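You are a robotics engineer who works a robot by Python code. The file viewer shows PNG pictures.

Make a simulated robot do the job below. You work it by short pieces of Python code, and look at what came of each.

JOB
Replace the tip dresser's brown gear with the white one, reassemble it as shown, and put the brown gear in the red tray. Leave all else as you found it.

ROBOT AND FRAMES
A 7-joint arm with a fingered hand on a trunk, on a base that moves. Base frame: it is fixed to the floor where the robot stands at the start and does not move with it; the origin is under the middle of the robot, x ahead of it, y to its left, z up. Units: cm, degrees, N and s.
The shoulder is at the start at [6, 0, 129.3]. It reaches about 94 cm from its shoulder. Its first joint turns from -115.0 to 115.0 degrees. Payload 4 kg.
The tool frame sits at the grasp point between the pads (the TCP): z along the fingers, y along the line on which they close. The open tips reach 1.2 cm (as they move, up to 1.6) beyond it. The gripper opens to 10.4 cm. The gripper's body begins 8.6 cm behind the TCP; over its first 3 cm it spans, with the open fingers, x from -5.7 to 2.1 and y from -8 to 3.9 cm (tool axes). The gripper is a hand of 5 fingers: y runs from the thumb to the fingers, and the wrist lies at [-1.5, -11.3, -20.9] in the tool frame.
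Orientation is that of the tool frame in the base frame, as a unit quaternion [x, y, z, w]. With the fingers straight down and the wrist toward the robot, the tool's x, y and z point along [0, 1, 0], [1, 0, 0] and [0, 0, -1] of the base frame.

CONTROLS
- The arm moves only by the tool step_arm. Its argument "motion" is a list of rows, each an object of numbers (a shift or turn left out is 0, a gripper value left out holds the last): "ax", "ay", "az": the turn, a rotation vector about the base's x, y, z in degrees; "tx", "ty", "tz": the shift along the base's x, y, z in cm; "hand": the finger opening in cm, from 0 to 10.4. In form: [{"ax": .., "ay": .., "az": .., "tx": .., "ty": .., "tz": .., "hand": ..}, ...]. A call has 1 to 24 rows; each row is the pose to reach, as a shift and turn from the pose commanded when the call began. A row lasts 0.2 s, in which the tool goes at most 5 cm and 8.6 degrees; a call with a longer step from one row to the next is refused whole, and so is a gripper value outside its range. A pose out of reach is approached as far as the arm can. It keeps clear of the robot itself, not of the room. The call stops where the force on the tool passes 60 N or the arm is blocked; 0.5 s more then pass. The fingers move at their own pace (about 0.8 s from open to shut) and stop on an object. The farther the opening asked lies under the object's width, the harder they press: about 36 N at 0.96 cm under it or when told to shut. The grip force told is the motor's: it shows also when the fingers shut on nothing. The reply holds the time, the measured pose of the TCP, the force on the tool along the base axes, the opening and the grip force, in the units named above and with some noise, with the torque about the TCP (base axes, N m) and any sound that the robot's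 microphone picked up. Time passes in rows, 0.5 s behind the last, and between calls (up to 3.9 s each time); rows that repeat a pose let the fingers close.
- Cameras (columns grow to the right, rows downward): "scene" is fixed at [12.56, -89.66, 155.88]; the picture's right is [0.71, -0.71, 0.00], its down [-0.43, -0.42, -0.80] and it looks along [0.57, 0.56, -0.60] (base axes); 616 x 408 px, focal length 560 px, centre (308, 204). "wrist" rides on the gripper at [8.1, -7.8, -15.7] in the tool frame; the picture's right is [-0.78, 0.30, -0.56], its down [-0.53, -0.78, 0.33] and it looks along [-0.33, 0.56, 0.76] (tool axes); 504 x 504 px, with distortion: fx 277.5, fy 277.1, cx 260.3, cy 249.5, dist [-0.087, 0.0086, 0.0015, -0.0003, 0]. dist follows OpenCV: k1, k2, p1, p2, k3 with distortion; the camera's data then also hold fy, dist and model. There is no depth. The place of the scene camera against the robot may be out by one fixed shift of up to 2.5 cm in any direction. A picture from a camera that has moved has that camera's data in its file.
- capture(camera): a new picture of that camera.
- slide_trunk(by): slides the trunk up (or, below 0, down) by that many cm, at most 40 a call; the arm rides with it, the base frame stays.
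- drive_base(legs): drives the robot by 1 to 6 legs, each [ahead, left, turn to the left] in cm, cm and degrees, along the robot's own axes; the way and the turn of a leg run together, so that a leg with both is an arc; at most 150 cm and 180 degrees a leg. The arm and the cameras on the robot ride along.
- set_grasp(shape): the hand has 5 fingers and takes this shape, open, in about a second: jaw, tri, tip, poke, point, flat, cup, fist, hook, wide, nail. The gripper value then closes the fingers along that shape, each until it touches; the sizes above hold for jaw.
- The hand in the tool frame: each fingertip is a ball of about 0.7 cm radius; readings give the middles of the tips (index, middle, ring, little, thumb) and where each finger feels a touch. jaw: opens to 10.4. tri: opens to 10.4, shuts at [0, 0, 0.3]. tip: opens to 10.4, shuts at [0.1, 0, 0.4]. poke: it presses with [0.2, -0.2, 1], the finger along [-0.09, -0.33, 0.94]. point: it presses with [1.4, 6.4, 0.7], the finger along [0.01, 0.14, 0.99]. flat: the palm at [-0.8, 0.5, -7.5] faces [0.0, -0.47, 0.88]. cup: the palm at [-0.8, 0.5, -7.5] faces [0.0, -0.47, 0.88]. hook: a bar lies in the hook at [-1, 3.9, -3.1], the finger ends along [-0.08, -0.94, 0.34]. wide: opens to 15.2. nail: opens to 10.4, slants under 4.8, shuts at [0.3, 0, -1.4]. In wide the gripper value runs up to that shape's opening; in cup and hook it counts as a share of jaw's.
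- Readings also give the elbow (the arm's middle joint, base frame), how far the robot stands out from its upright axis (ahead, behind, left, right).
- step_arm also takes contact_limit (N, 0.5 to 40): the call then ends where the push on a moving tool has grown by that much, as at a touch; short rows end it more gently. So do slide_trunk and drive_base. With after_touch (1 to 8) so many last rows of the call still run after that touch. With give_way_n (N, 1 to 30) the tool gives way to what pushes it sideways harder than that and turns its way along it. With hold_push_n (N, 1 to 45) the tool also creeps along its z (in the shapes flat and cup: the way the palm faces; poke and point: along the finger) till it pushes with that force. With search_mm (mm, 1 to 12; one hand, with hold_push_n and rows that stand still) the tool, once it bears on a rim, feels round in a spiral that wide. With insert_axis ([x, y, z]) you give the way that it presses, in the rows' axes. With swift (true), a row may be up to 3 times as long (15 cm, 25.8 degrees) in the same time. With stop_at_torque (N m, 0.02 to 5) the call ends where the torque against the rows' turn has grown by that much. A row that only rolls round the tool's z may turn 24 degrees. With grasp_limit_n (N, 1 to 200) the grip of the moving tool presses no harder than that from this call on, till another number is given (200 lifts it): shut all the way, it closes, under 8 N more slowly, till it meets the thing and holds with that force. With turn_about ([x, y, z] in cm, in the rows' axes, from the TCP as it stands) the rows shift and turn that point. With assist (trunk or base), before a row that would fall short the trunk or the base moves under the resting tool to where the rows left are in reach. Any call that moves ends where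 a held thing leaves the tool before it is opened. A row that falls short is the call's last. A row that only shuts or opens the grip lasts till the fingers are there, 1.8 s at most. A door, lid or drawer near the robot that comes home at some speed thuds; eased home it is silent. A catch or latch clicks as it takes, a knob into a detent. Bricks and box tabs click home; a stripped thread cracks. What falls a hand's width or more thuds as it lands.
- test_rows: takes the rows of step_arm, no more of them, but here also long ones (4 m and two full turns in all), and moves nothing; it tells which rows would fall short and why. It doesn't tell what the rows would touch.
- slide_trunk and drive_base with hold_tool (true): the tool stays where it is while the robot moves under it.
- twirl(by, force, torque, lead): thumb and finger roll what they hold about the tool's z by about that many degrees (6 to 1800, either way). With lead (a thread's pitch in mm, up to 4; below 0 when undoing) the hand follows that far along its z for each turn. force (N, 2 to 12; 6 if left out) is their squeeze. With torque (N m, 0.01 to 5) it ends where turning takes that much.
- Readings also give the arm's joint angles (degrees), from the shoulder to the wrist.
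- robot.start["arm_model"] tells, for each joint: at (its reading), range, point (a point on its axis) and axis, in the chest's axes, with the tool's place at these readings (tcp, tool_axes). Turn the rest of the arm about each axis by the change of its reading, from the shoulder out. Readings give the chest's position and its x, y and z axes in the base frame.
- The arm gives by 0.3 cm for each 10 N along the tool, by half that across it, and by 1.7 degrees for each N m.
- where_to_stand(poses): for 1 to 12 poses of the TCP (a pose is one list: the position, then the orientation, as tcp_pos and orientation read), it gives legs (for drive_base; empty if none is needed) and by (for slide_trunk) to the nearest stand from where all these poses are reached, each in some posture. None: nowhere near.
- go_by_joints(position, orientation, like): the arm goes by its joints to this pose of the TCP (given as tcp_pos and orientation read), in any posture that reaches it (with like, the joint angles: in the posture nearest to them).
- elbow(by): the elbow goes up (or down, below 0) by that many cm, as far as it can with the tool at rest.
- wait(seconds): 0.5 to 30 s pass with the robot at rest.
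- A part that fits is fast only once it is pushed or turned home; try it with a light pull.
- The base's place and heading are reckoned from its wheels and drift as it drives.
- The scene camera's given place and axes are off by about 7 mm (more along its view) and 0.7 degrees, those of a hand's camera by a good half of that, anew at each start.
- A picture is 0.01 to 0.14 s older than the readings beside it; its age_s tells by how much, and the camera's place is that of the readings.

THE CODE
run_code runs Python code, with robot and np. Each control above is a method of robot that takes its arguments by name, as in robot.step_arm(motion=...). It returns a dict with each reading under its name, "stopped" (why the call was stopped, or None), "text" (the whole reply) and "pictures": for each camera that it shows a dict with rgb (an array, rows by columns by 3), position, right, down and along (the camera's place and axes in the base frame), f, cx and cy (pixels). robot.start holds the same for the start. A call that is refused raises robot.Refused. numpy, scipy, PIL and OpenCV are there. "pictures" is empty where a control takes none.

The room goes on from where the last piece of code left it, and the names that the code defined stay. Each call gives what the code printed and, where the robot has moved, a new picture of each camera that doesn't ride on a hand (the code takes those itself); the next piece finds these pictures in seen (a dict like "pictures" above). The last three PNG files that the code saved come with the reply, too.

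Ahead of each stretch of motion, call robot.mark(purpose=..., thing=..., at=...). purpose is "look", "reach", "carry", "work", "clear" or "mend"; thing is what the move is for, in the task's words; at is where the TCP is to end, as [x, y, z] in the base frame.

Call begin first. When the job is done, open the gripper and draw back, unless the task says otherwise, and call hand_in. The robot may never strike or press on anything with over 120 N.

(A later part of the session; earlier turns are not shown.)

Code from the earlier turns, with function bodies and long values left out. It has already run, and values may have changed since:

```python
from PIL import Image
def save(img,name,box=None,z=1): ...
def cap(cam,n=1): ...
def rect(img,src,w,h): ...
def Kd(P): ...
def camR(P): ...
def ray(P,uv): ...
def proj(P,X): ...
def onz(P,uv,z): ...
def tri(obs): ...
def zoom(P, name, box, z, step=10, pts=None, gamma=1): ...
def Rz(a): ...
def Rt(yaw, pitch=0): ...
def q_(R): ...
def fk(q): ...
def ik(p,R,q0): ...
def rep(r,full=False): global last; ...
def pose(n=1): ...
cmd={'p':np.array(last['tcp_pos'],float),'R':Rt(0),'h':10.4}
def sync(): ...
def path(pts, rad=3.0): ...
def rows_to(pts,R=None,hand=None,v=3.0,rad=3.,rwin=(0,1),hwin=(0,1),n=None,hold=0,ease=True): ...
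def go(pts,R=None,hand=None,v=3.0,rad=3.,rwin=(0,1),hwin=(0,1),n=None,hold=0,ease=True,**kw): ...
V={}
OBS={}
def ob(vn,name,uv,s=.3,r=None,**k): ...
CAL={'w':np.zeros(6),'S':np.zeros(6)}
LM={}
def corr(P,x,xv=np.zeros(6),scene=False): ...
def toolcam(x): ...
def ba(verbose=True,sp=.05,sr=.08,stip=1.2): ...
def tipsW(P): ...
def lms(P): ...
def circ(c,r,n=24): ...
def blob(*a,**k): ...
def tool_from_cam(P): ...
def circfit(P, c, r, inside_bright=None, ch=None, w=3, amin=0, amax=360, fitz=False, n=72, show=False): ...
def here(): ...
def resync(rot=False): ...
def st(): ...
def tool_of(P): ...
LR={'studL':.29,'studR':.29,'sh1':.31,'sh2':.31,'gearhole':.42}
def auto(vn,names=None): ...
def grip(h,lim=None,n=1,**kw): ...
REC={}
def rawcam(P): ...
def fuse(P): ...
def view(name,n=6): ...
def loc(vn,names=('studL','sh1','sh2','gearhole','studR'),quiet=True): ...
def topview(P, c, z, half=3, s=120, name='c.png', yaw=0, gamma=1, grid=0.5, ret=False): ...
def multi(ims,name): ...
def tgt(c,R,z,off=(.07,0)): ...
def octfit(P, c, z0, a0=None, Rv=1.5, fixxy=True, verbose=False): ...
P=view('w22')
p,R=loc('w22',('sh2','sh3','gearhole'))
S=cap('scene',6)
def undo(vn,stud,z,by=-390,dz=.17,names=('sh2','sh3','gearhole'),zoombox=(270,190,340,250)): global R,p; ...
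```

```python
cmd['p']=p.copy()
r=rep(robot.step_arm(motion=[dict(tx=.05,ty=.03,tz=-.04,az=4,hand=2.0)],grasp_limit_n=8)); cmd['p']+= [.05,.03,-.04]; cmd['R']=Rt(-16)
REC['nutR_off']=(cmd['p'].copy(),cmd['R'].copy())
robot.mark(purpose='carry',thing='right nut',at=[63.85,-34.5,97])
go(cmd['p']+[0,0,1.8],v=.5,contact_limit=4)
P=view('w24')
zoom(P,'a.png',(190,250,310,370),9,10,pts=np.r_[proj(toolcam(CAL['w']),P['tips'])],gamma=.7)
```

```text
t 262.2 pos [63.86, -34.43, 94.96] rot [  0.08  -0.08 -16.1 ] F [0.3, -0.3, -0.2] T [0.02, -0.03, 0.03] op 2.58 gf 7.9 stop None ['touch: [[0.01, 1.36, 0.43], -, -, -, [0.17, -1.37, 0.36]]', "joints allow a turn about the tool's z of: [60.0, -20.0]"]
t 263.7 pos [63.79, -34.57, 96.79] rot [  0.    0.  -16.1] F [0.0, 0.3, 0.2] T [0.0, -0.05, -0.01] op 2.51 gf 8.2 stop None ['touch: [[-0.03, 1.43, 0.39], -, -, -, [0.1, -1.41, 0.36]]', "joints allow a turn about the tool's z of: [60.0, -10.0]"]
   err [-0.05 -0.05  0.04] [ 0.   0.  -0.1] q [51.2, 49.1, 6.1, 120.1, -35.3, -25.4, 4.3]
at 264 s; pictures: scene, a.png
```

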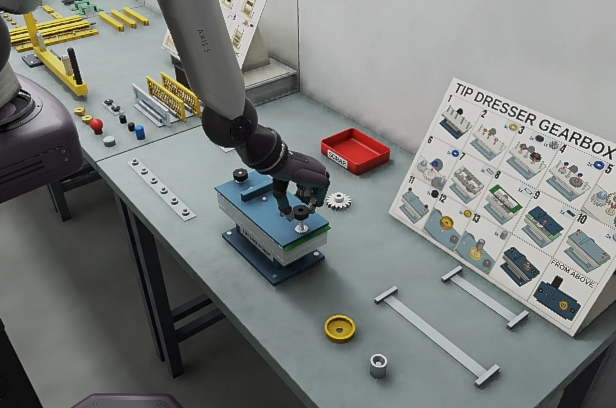

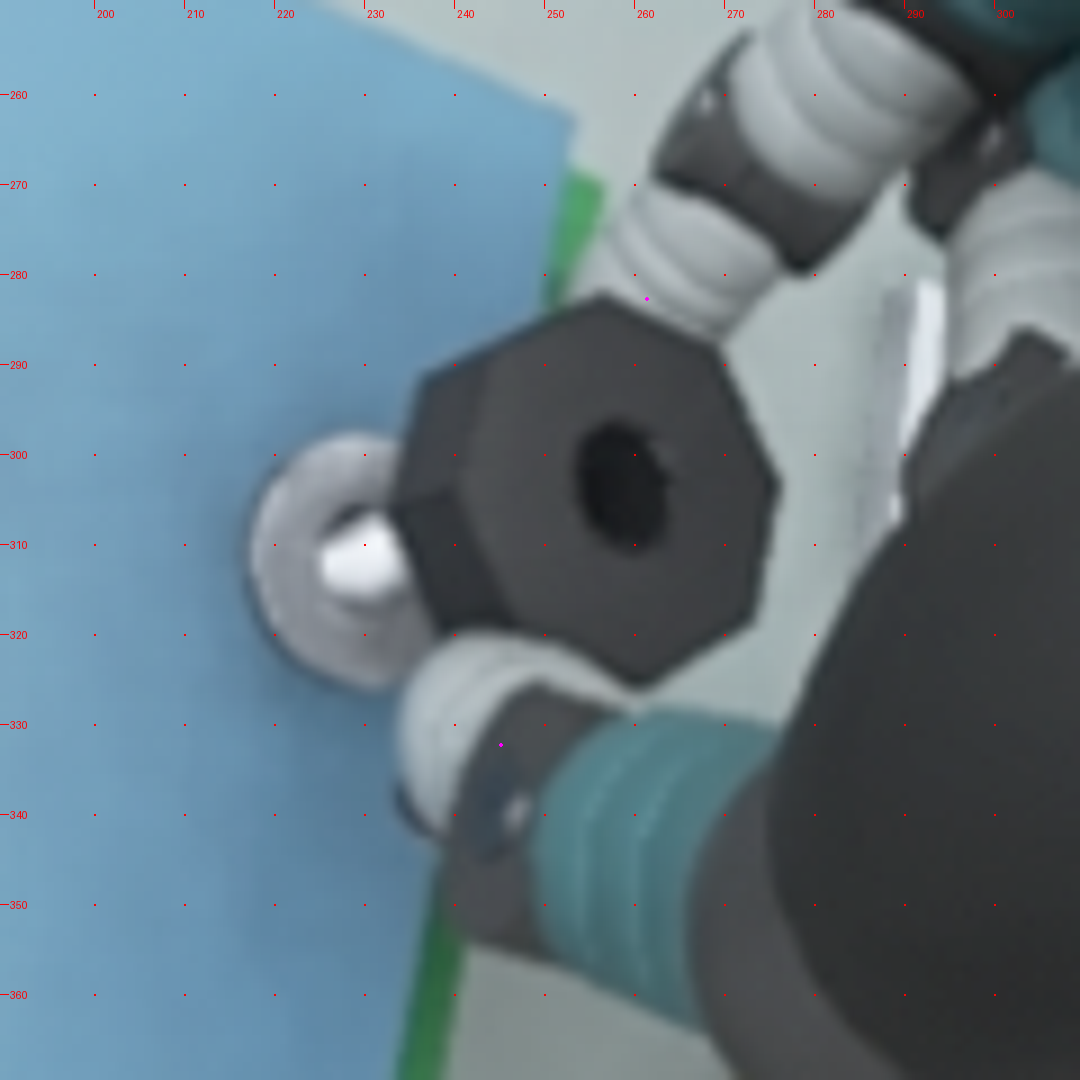

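```python
robot.mark(purpose='carry',thing='right nut',at=[53,-43.5,83.4])
go([cmd['p']+[0,0,1.5],[53,-43.5,98],[53,-43.5,84.3]],Rt(-30),v=3.2,rad=3)
go([53,-43.5,82.7],v=.3,ease=False,contact_limit=2)
P=view('w25')
zoom(P,'a.png',(190,250,310,370),9,10,pts=np.r_[proj(toolcam(CAL['w']),P['tips'])],gamma=.7)
```

```text
t 266.6 pos [52.88, -43.37, 84.16] rot [  0.08   0.08 -29.74] F [-0.6, 0.1, 0.7] T [0.01, 0.01, 0.02] op 2.51 gf 8.1 stop None ['touch: [[0.0, 1.39, 0.44], -, -, -, [0.08, -1.39, 0.3]]', "joints allow a turn about the tool's z of: [360.0, -310.0]"]
   err [-0.12  0.13 -0.14] [0.1  0.06 0.26] q [66.1, 71.4, -0.4, 109.4, -36.4, -37.9, -0.2]
t 268.4 pos [52.92, -43.56, 83.38] rot [  0.08   0.08 -29.74] F [0.2, 0.1, -0.9] T [-0.01, 0.01, 0.0] op 2.58 gf 7.7 stop stopped in row 6: the force on the tool changed by as much as was asked; the commanded pose now lies on the row's line, as far along as the tool got ['touch: [[0.04, 1.37, 0.41], -, -, -, [0.04, -1.44, 0.36]]', "joints allow a turn about the tool's z of: [360.0, -310.0]", "stopped in row 6: the force on the tool changed by as much as was asked; the commanded pose now lies on the row's line, as far along as the tool got"]
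   err [-0.08 -0.06  0.68] [0.1  0.06 0.26] q [65.9, 72.9, -0.5, 108.2, -36.1, -38.2, -0.4]
at 268 s; pictures: scene, a.png
```

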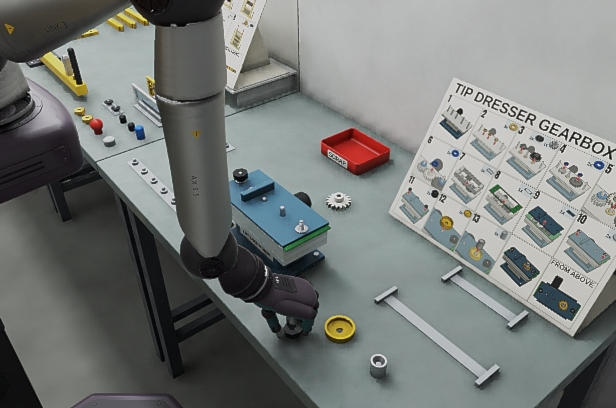

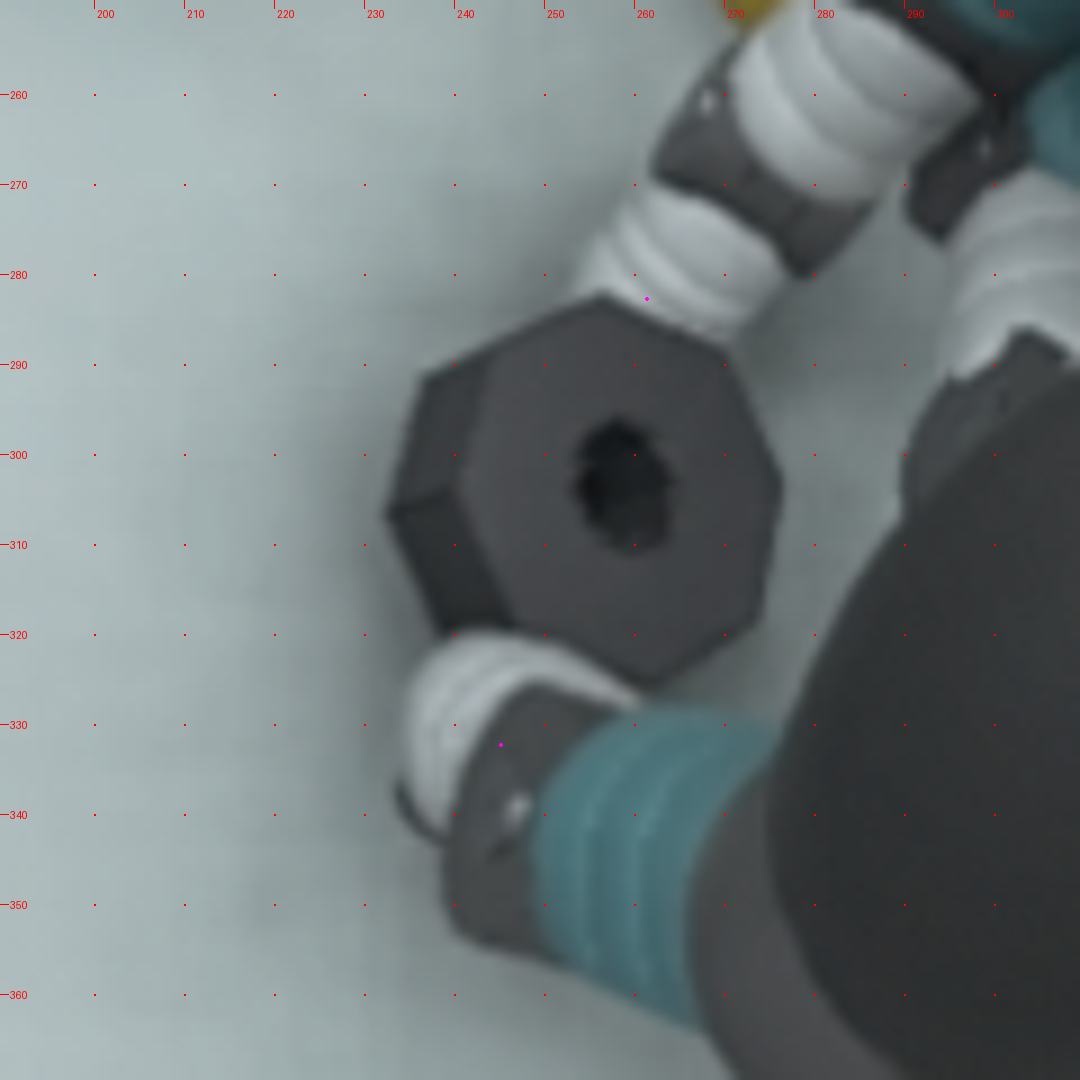

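```python
REC['nutR_park']=(np.array([53,-43.5,83.38]),Rt(-30))
cmd['p']=np.array([53,-43.5,83.42])
robot.mark(purpose='clear',thing='right nut',at=[53,-43.5,87])
grip(4.0)
robot.mark(purpose='reach',thing='left nut',at=[66,-15.4,94.3])
go([[53,-43.5,99.5],[65.98,-15.37,99.5],[65.98,-15.37,97.0]],Rt(17),v=3.8,rad=4,rwin=(.2,.92))
P=view('w26'); p,R=loc('w26',('studL','sh1','gearhole'),quiet=False)
zoom(P,'a.png',(0,0,504,504),2,0,pts=lms(P))
zoom(P,'b.png',(190,250,310,370),9,10,pts=np.r_[proj(toolcam(CAL['w']),P['tips']),lms(P)])
```

```text
t 269.9 pos [52.94, -43.55, 83.36] rot [  0.08   0.08 -29.74] F [0.2, 0.1, -0.7] T [0.01, 0.0, 0.01] op 4.06 gf 0.1 stop None ['mean force: [-0.07, -0.05, 0.15]', "joints allow a turn about the tool's z of: [360.0, -310.0]"]
   tips [[-0.09, 2.7, 0.34], [0.0, -2.79, 0.31]]
t 273.8 pos [66.06, -15.29, 96.99] rot [ 0.08 -0.08 16.99] F [0.4, -0.3, -0.1] T [0.03, -0.04, -0.01] op 4.06 gf 0.0 stop None ["joints allow a turn about the tool's z of: [360.0, -10.0]"]
   err [ 0.08  0.08 -0.01] [ 0.09 -0.07 -0.01] q [34.3, 48.2, 12.0, 128.3, -37.0, -28.3, -7.7]
    studL [238.39 313.01] (239.6, 312.56) 3.63 3.78 True
    sh1 [257.14 351.97] (254.25, 347.95) 3.59 4.65 False
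    gearhole [312.32 275.35] (321.05, 280.09) 2.3 4.23 False
   loc w26 [ 66.06 -15.25  96.94] n 1 dx [-0.05  0.03 -0.04 -0.02 -0.04  0.  ] res 0.4
at 274 s; pictures: scene, a.png, b.png
```

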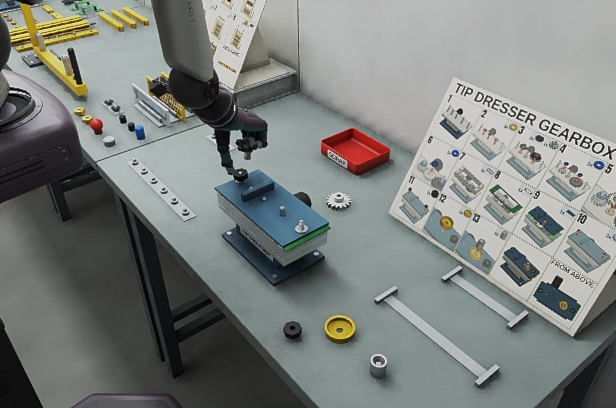

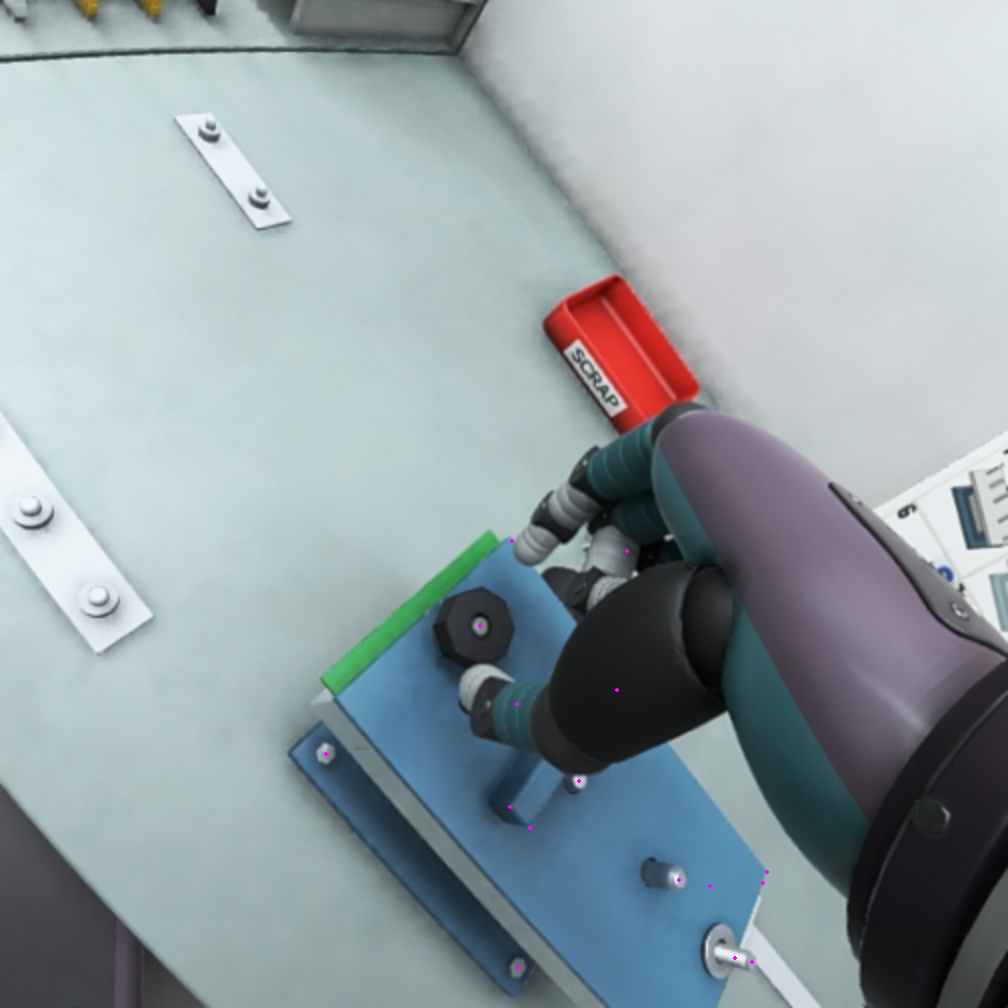

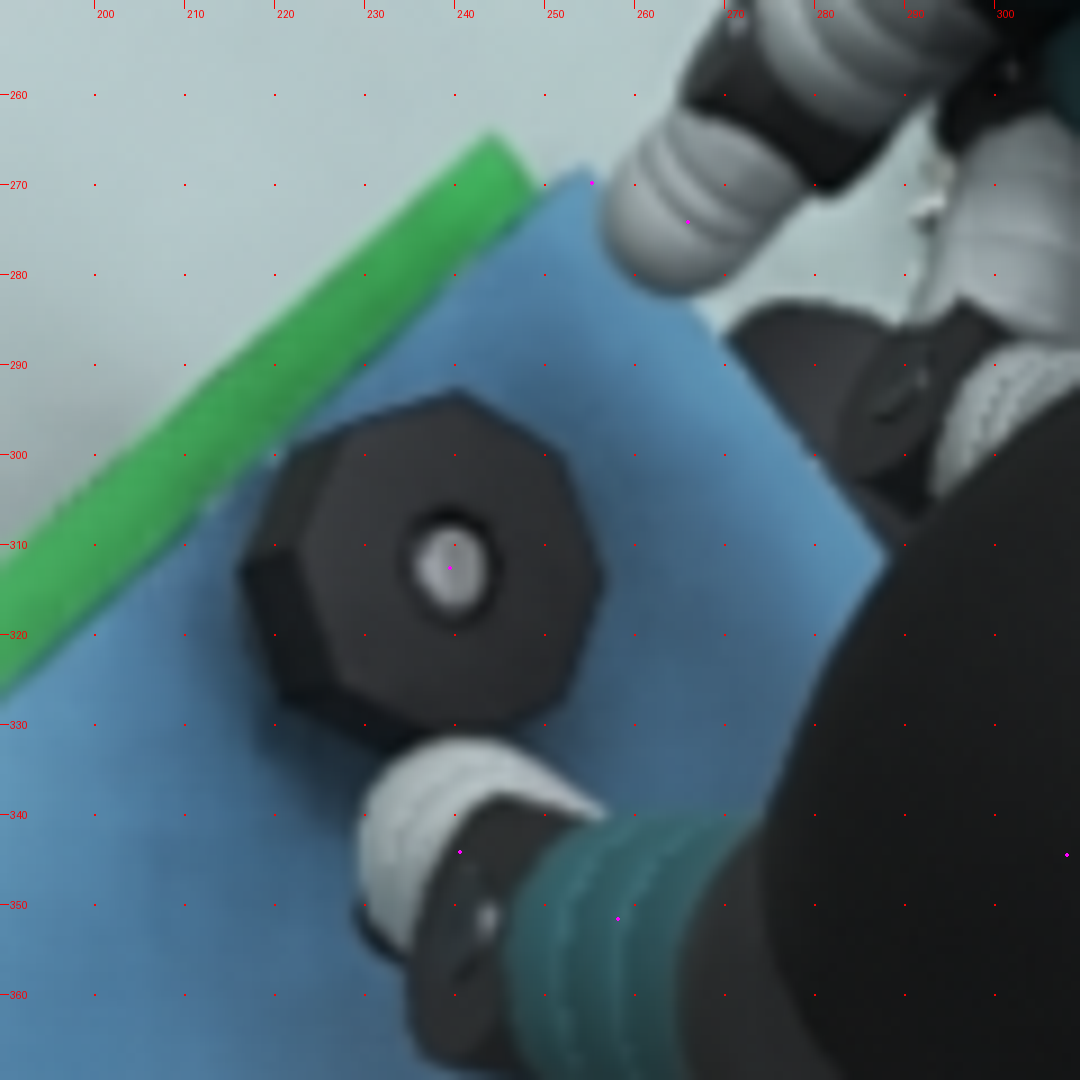

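```python
P=V['w26']
zoom(P,'a.png',(240,370,400,504),8,10,pts=lms(P))
zoom(P,'b.png',(0,230,180,400),7,10,pts=lms(P))
zoom(P,'c.png',(80,45,160,125),10,10)
```

```text
at 274 s; pictures: a.png, b.png, c.png
```

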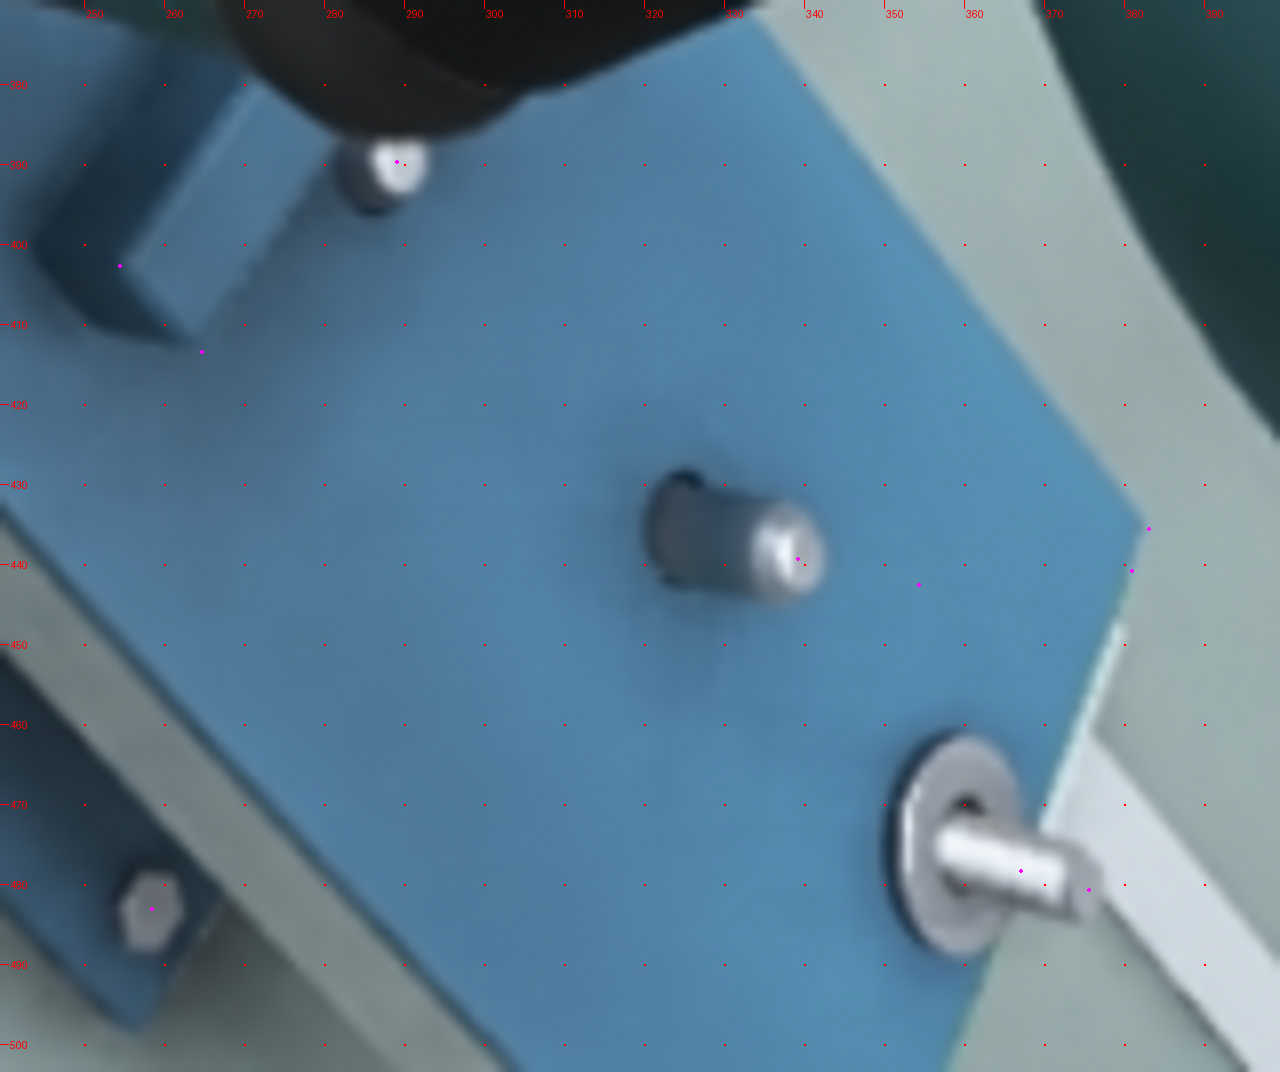

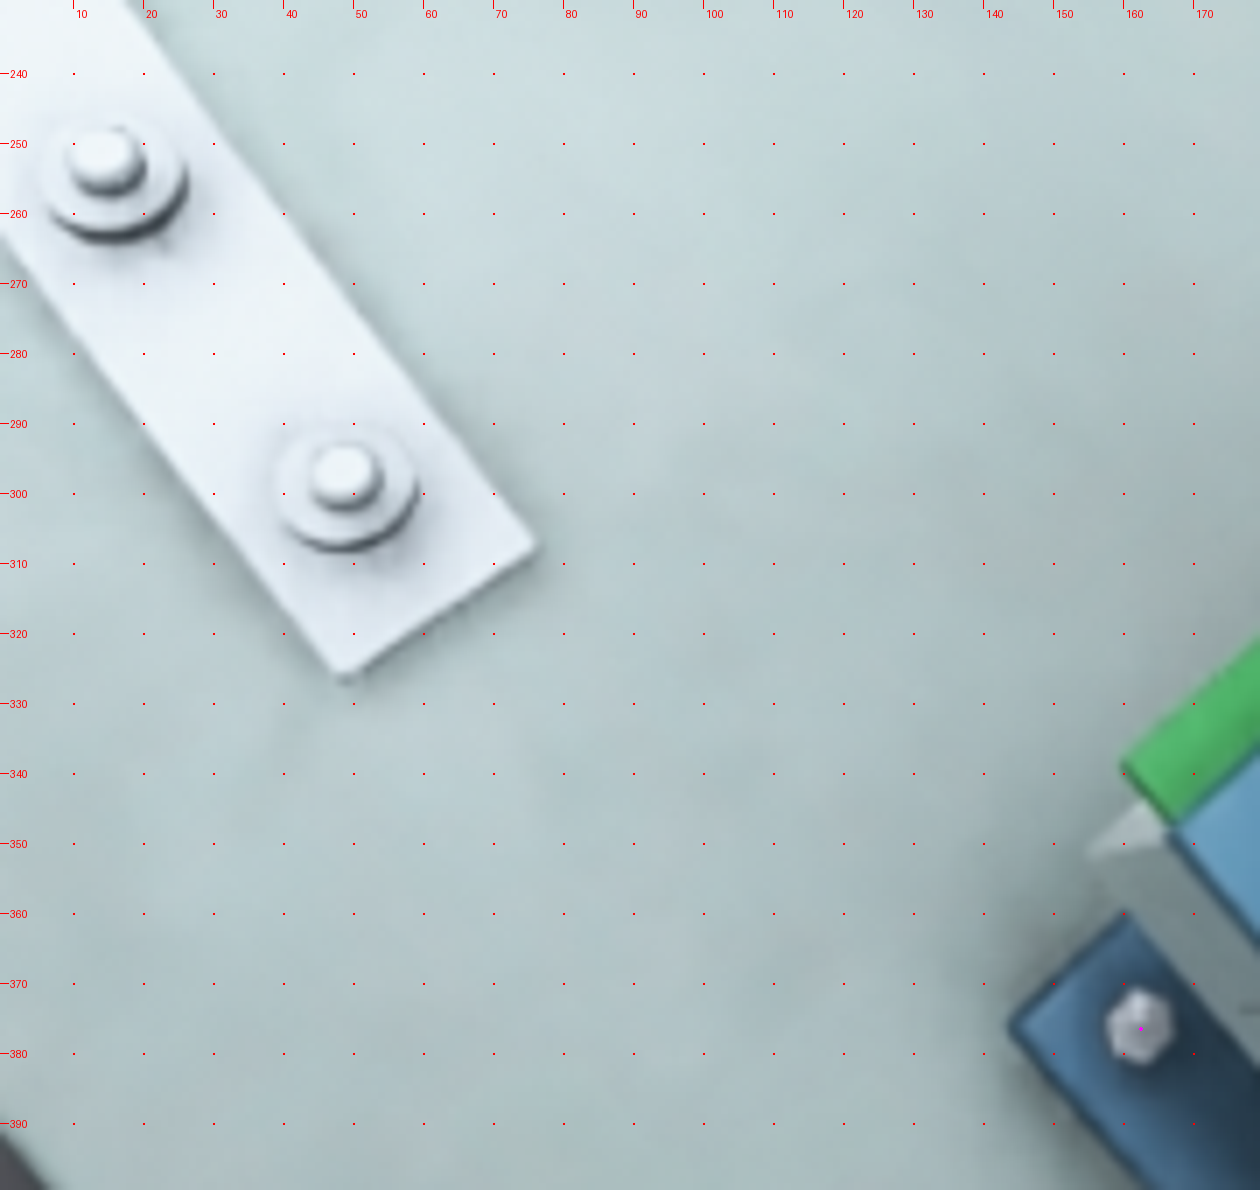

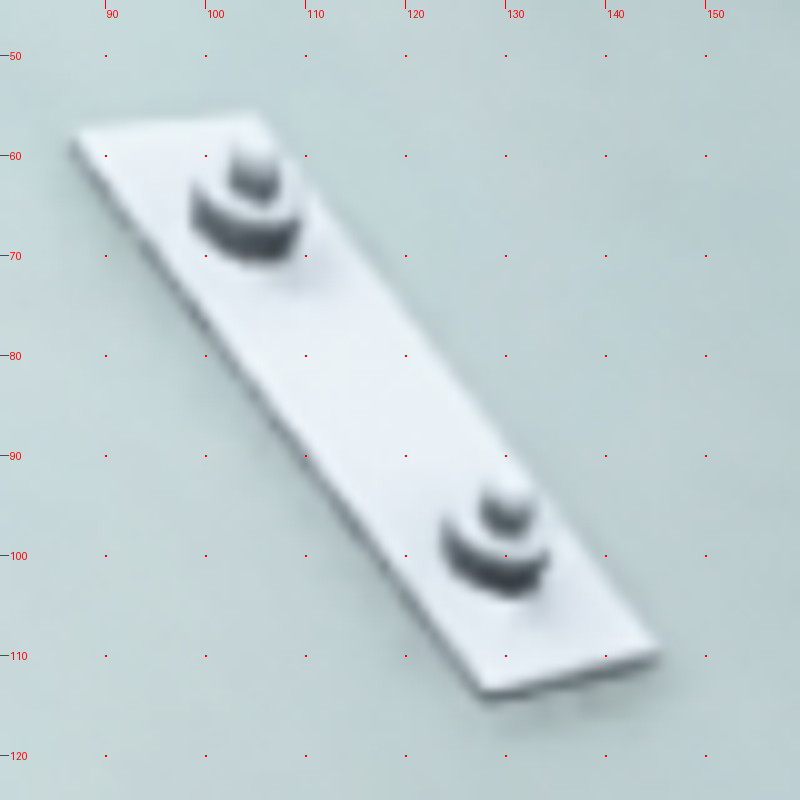

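```python
for n_,uv,s_ in [('boltNL',(162.4,376.2),.4),('boltNR',(258.3,483.3),.4),('sh2',(289.2,389.6),.6),('sh3',(339.3,439),.6),('studR',(375.3,480.2),.7),('covFR',(382.6,435),.5),('covNL',(166.8,348.3),.5),('stripNR',(48.3,326.3),.5),('stripFR',(76.5,307.3),.5),('p1',(48.6,297.2),.6),('p2',(14.3,251.8),.6),('qNR',(127.8,113.6),.6),('qFR',(145.6,109.4),.6)]: ob('w26',n_,uv,s_)
for n_,uv in [('covNL',(213.6,187.3)),('stripNR',(184.3,220.6)),('stripFR',(195.8,215.2)),('p1',(184.6,207.6)),('p2',(173.5,197)),('qNR',(225.6,151.8)),('qFR',(235,148))]: ob('S',n_,uv,.6)
ba(True,sp=.05,sr=.08)
p,R=tool_of(V['w26']);cmd['p']=p.copy()
robot.mark(purpose='reach',thing='left nut',at=[66,-15.4,94.3])
go(tgt(LM['studL'],Rt(17),94.35),v=1.0,contact_limit=3)
P=view('w27'); p,R=loc('w27',('studL','sh2','sh3')); print(R.T@(LM['studL']-p)); print(octfit(P,LM['studL'],94.5))
zoom(P,'a.png',(190,250,310,370),9,10,pts=np.r_[proj(toolcam(CAL['w']),P['tips']),lms(P)])
```

```text
boltNL [ 61.04 -16.65  83.24] [0.06 0.06 0.13]
boltNR [ 59.32 -32.14  83.32] [0.05 0.06 0.11]
covFL [ 71.08 -14.69  92.76] [0.11 0.08 0.16]
covFR [ 68.79 -36.4   92.75] [0.05 0.06 0.1 ]
covNL [ 61.1  -13.42  92.58] [0.07 0.07 0.17]
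gasFR [ 68.55 -37.18  92.1 ] [0.08 0.06 0.12]
gasNR [ 58.76 -36.12  92.08] [0.06 0.06 0.11]
gearhole [ 84.58 -24.24  84.19] [0.08 0.06 0.13]
hFR [ 68.7  -22.08  94.37] [0.08 0.06 0.13]
hNL [ 62.03 -20.37  94.38] [0.07 0.06 0.14]
hNR [ 61.92 -21.42  94.53] [0.06 0.06 0.12]
p1 [59.18 -4.21 83.71] [0.08 0.1  0.24]
p2 [59.74  0.78 83.59] [0.1  0.14 0.28]
qFR [83.46  9.53 81.99] [0.41 0.34 0.47]
qNR [80.76  9.94 81.82] [0.39 0.35 0.48]
restA [ 68.07 -48.72  82.92] [0.13 0.11 0.2 ]
sh1 [ 65.58 -19.09  93.07] [0.04 0.05 0.09]
sh2 [ 65.12 -23.33  93.07] [0.03 0.04 0.08]
sh3 [ 64.48 -29.04  94.41] [0.04 0.05 0.12]
sleeve [ 64.48 -29.03  95.96] [0.03 0.04 0.08]
stripFR [60.37 -6.23 82.17] [0.08 0.09 0.24]
stripNR [57.64 -5.94 82.09] [0.08 0.09 0.23]
studL [ 66.   -15.38  94.61] [0.05 0.05 0.09]
studR [ 63.89 -34.46  94.7 ] [0.03 0.05 0.08]
cam [ 0.01  0.31 -0.01  0.   -0.02 -0.06] [0.05 0.05 0.08 0.12 0.12 0.11] scene [-0.06  0.7  -1.5  -0.28 -0.15 -0.51] cost 26.13118833691411 404
({'w1': {}, 'w11': {}, 'w12': {}, 'w14': {}, 'w17': {}, 'w18': {}, 'w19': {}, 'w2': {}, 'w20': {}, 'w21': {}, 'w22': {}, 'w23': {}, 'w26': {}, 'w3': {}, 'w4': {}, 'w5': {}, 'w6': {}, 'w7': {}, 'w8': {}, 'w9': {}, 'S': {}}, [array([1.1 , 0.71]), array([-0.76, -0.05]), array([0.04, 0.78]), array([-0.7 ,  0.16]), array([-0.69,  0.31]), array([0.53, 0.6 ]), array([ 0.66, -0.35]), array([ 0.1 , -0.84])])
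{'w1': array([-0.02,  0.01,  0.03, -0.05,  0.  , -0.03]), 'w11': array([-0.02, -0.  , -0.01,  0.01, -0.01,  0.02]), 'w12': array([ 0.03, -0.01, -0.02,  0.02,  0.03,  0.  ]), 'w14': array([ 0.03,  0.05,  0.05, -0.02,  0.04,  0.01]), 'w17': array([ 0.01,  0.01,  0.01,  0.  ,  0.02, -0.02]), 'w18': array([ 0.04, -0.03, -0.04,  0.  , -0.01,  0.02]), 'w19': array([ 0.  , -0.  ,  0.04,  0.  ,  0.03,  0.  ]), 'w2': array([ 0.04, -0.01, -0.01,  0.01,  0.02, -0.02]), 'w20': array([ 0.  , -0.  ,  0.04,  0.  ,  0.03,  0.01]), 'w21': array([-0.05, -0.02, -0.04,  0.01, -0.05,  0.01]), 'w22': array([-0.02,  0.01, -0.02,  0.01, -0.03,  0.02]), 'w23': array([ 0.01,  0.02, -0.01, -0.01, -0.01,  0.01]), 'w26': array([-0.03,  0.01, -0.02,  0.01, -0.02,  0.01]), 'w3': array([ 0.  , -0.05, -0.03,  0.02, -0.03,  0.01]), 'w4': array([-0.01, -0.06,  0.02,  0.03,  0.02, -0.03]), 'w5': array([ 0.01, -0.04,  0.03,  0.03,  0.03, -0.02]), 'w6': array([-0.07, -0.03,  0.02,  0.02, -0.03, -0.01]), 'w7': array([ 0.01,  0.04, -0.02, -0.04, -0.01, -0.01]), 'w8': array([ 0.02,  0.03, -0.01, -0.03,  0.01, -0.  ]), 'w9': array([-0.01,  0.08, -0.01, -0.05, -0.01,  0.02])}
t 275.4 pos [65.93, -15.49, 94.4] rot [ 0.08 -0.08 16.99] F [-0.1, -0.4, 0.5] T [0.03, 0.0, -0.03] op 4.06 gf 0.0 stop None ["joints allow a turn about the tool's z of: [360.0, -20.0]"]
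   err [-0.09 -0.05  0.05] [ 0.09 -0.07 -0.01] q [33.0, 53.2, 10.0, 126.5, -35.7, -31.6, -10.1]
   loc w27 [ 66.   -15.48  94.34] n 2 dx [-0.   -0.03 -0.04 -0.02 -0.01  0.01] res 0.7
[ 0.09  0.03 -0.27]
(np.float64(94.693), np.float64(-1.6), np.float64(1.495), np.float64(2.99))
at 275 s; pictures: scene, a.png
```

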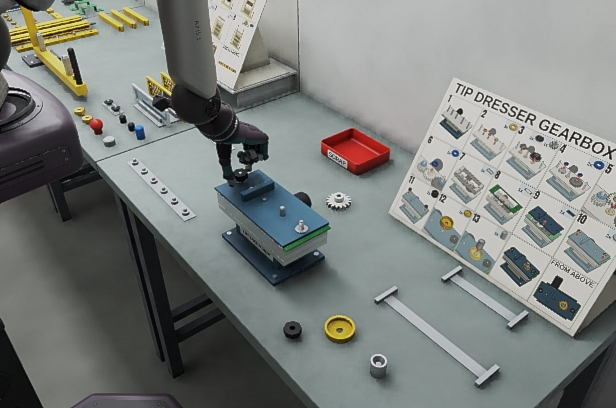

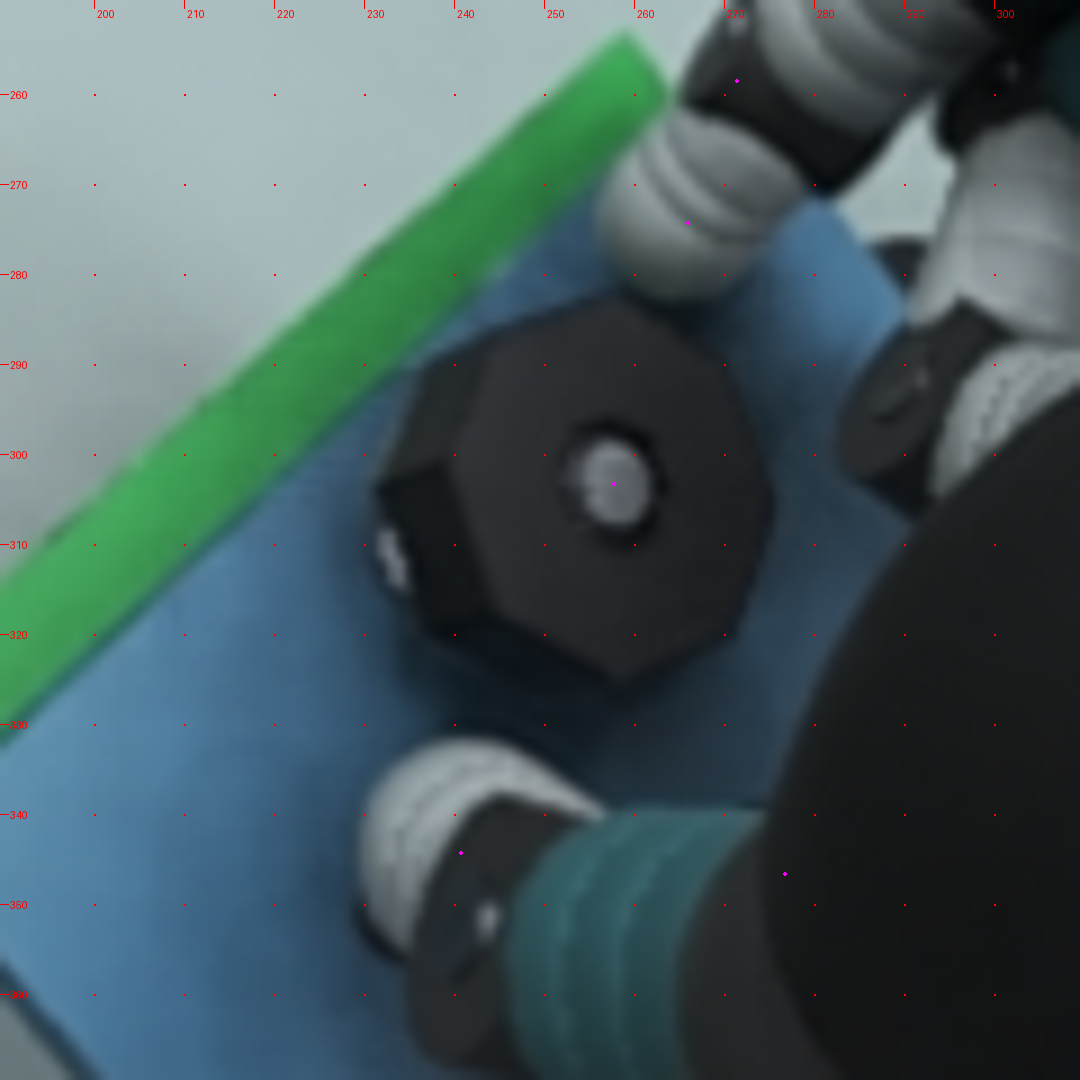

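```python
REC['nutL_start']=(p.copy(),cmd['R'].copy())
robot.mark(purpose='work',thing='left nut',at=[66,-15.45,94.9])
NL=('sh2','sh3','studR'); BL=(205,145,275,205)
undo('w28','studL',94.7,dz=0,names=('sh2','sh3'),zoombox=BL)
```

```text
t 302.3 pos [66.01, -15.48, 94.26] rot [ 0.08 -0.08 16.99] F [-0.6, 0.0, -1.2] T [0.02, -0.01, 0.03] op 2.96 gf 0.1 stop None ['mean force: [0.53, -0.49, 0.44]', 'fingers rolled: -389.0', 'strokes: 12']
   loc w28 [ 65.95 -15.44  94.37] n 2 dx [-0.03  0.06  0.05  0.02 -0.    0.01] res 3.8
(np.float64(94.95), np.float64(6.6), np.float64(1.497), np.float64(3.44))
at 302 s; pictures: scene, c.png
```

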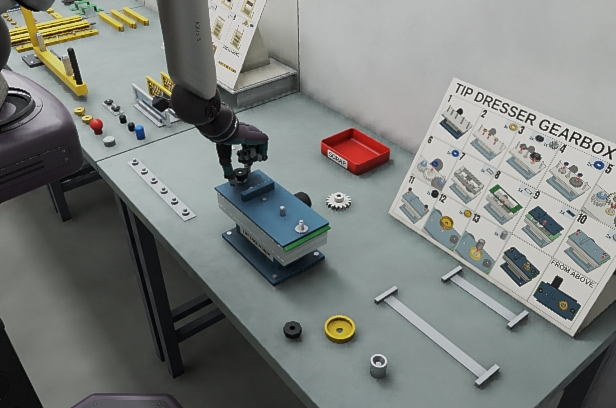

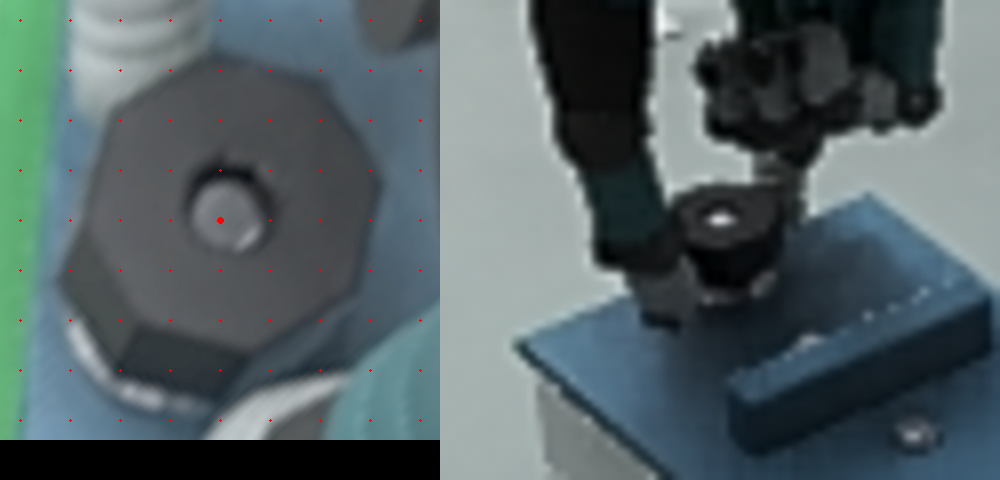

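```python
OBS.pop(('w28','sh2'),None);OBS.pop(('w27','sh2'),None)
LR['boltNL']=.5;LR['boltNR']=.5
for vn in ['w29','w30']:
    rep(robot.step_arm(motion=[dict(tz=.25)]))
    undo(vn,'studL',95.0,dz=0,names=('sh3','boltNL','boltNR'),zoombox=BL)
```

```text
t 303.1 pos [66.06, -15.51, 94.52] rot [ 0.08 -0.24 16.99] F [-1.0, 0.1, 0.3] T [0.01, 0.03, -0.02] op 3.01 gf 0.1 stop None ["joints allow a turn about the tool's z of: [360.0, -20.0]"]
t 329.8 pos [66.07, -15.55, 94.51] rot [ 0.08 -0.24 16.99] F [0.3, 0.0, 0.0] T [0.02, 0.0, -0.03] op 3.43 gf 0.0 stop None ['mean force: [1.15, 0.54, -0.01]', 'fingers rolled: -389.0', 'strokes: 12']
   loc w29 [ 66.04 -15.56  94.51] n 2 dx [-0.03 -0.02 -0.08 -0.05 -0.03  0.02] res 1.3
(np.float64(95.127), np.float64(4.7), np.float64(1.495), np.float64(3.48))
t 330.7 pos [66.04, -15.4, 94.91] rot [ 0.08 -0.08 16.99] F [-0.7, -0.4, 0.5] T [-0.02, -0.01, -0.03] op 3.45 gf 0.0 stop None ["joints allow a turn about the tool's z of: [360.0, -20.0]"]
t 353.5 pos [66.02, -15.4, 94.88] rot [ 0.08 -0.24 16.99] F [0.2, -0.8, 0.2] T [0.04, 0.02, 0.0] op 3.41 gf 0.0 stop None ['mean force: [0.34, -0.15, 0.13]', 'fingers rolled: -388.0', 'strokes: 10']
   loc w30 [ 66.03 -15.43  94.8 ] n 2 dx [ 0.01 -0.08 -0.06 -0.    0.01  0.01] res 1.6
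(np.float64(95.33), np.float64(5.7), np.float64(1.484), np.float64(3.52))
at 354 s; pictures: scene, c.png
```

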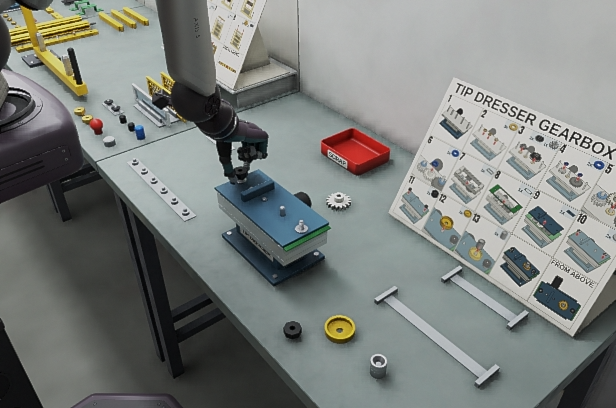

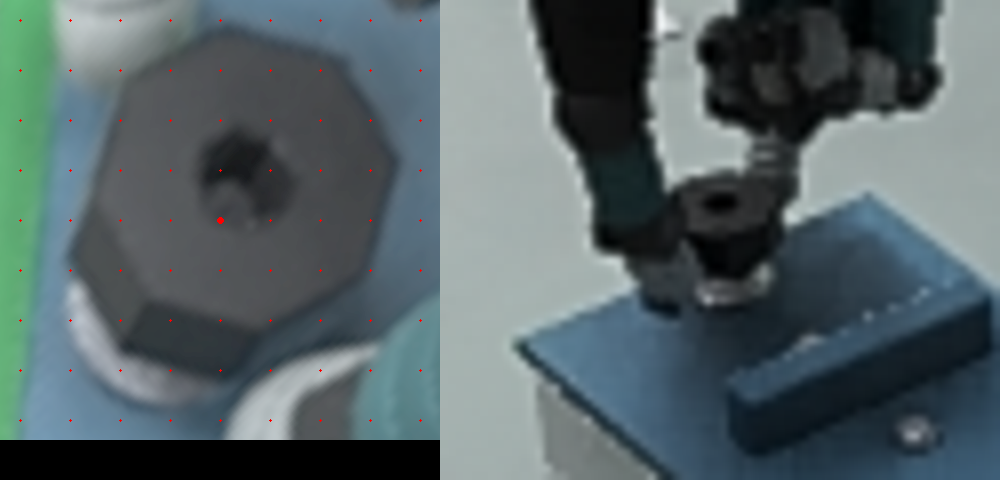

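```python
cmd['p']=p.copy(); cmd['R']=Rt(17)
r=rep(robot.step_arm(motion=[dict(tx=-.02,ty=.0,tz=.12,az=8,hand=2.0)],grasp_limit_n=8)); cmd['p']+= [-.02,0,.12]; cmd['R']=Rt(25)
REC['nutL_off']=(cmd['p'].copy(),cmd['R'].copy())
robot.mark(purpose='carry',thing='left nut',at=[66,-15.45,96.7])
go(cmd['p']+[0,0,1.8],v=.5,contact_limit=4)
P=view('w31')
zoom(P,'a.png',(190,250,310,370),9,10,pts=np.r_[proj(toolcam(CAL['w']),P['tips'])],gamma=.7)
```

```text
t 354.4 pos [65.83, -15.54, 95.11] rot [ 0.    0.   25.07] F [-0.1, 0.7, 0.2] T [0.01, -0.02, -0.01] op 2.51 gf 8.0 stop None ['touch: [[0.04, 1.54, 0.43], -, -, -, [0.12, -1.32, 0.37]]', "joints allow a turn about the tool's z of: [360.0, -10.0]"]
t 355.9 pos [66.12, -15.28, 96.72] rot [ 0.    0.   24.91] F [-0.6, -0.3, 0.3] T [0.03, 0.0, 0.01] op 2.49 gf 7.5 stop None ['touch: [[0.06, 1.51, 0.42], -, -, -, [0.04, -1.3, 0.22]]', "joints allow a turn about the tool's z of: [360.0, -10.0]"]
   err [0.11 0.15 0.  ] [ 0.    0.   -0.09] q [39.5, 49.5, 15.4, 126.1, -50.0, -24.5, -5.6]
at 356 s; pictures: scene, a.png
```

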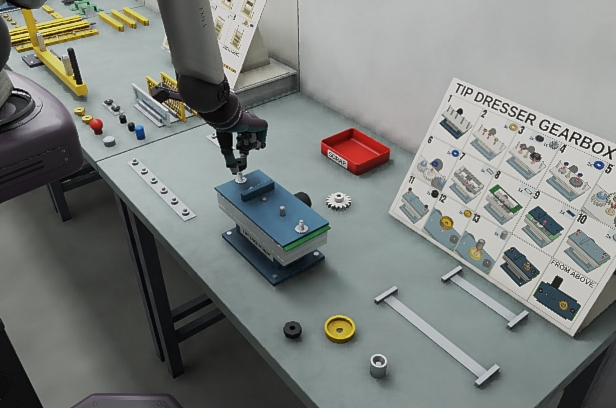

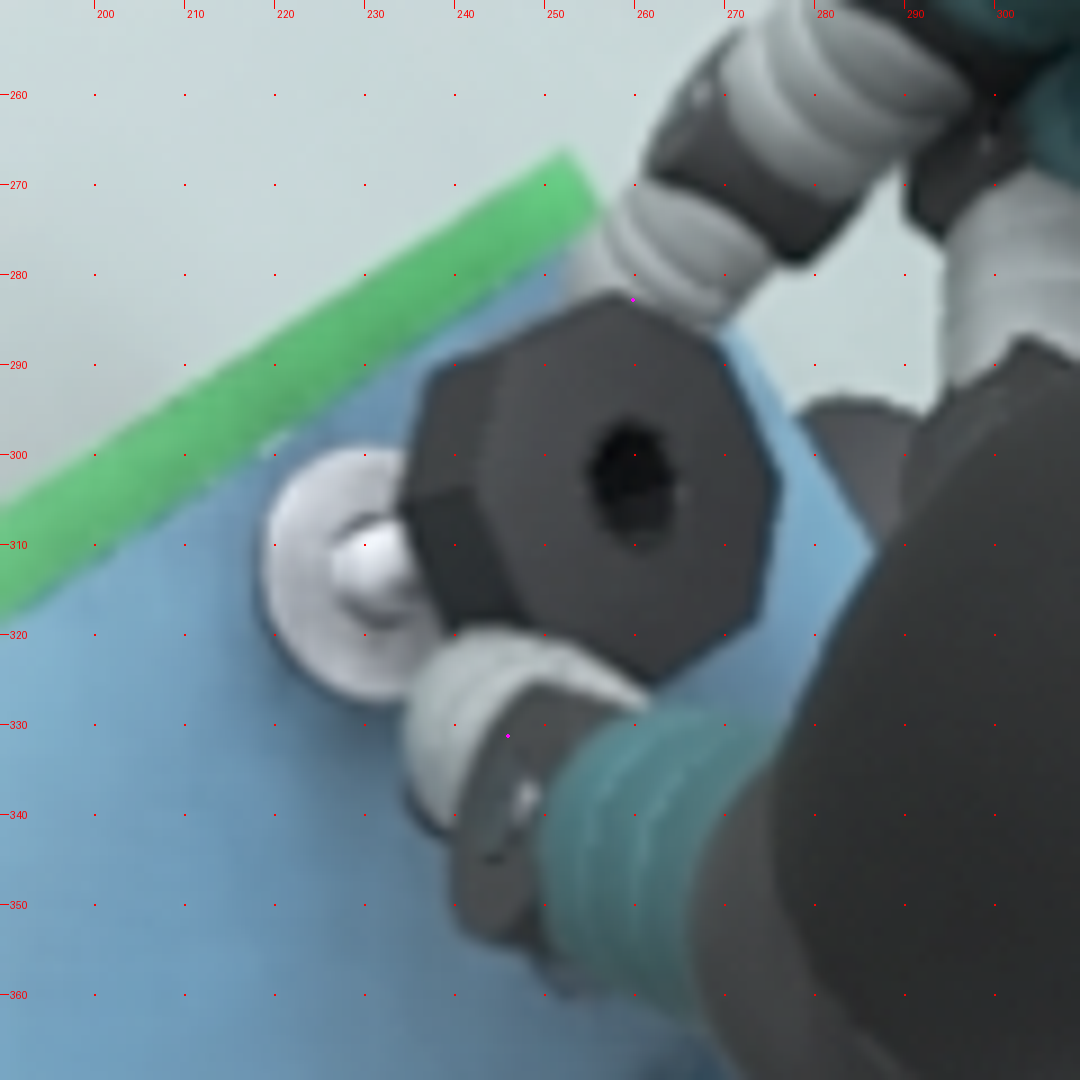

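```python
robot.mark(purpose='carry',thing='left nut',at=[67.5,-3.3,83.4])
go([cmd['p']+[0,0,1.2],[67.5,-3.3,97.5],[67.5,-3.3,84.3]],Rt(-5),v=3.2,rad=3,rwin=(0.05,.6))
go([67.5,-3.3,82.7],v=.3,ease=False,contact_limit=2)
P=view('w32')
zoom(P,'a.png',(0,0,504,504),2,0,pts=lms(P))
```

```text
t 359.2 pos [67.3, -3.22, 84.39] rot [ 0.    0.16 -4.87] F [0.5, 0.5, 0.0] T [0.01, 0.0, 0.01] op 2.33 gf 7.7 stop None ['touch: [[0.02, 1.51, 0.37], -, -, -, [0.09, -1.34, 0.31]]', "joints allow a turn about the tool's z of: [320.0, -350.0]"]
   err [-0.2   0.08  0.09] [0.01 0.16 0.13] q [-3.3, 72.9, 6.8, 118.1, 15.1, -49.0, -5.7]
t 360.9 pos [67.45, -3.25, 83.39] rot [ 0.    0.16 -4.87] F [-0.5, -0.9, 0.3] T [0.04, 0.0, 0.02] op 2.47 gf 7.5 stop stopped in row 6: the force on the tool changed by as much as was asked; the commanded pose now lies on the row's line, as far along as the tool got ['touch: [[0.01, 1.41, 0.44], -, -, -, [0.1, -1.31, 0.29]]', "joints allow a turn about the tool's z of: [320.0, -350.0]", "stopped in row 6: the force on the tool changed by as much as was asked; the commanded pose now lies on the row's line, as far along as the tool got"]
   err [-0.05  0.05  0.69] [0.01 0.16 0.13] q [-3.3, 74.5, 6.7, 116.6, 14.8, -49.1, -5.6]
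at 361 s; pictures: scene, a.png
```

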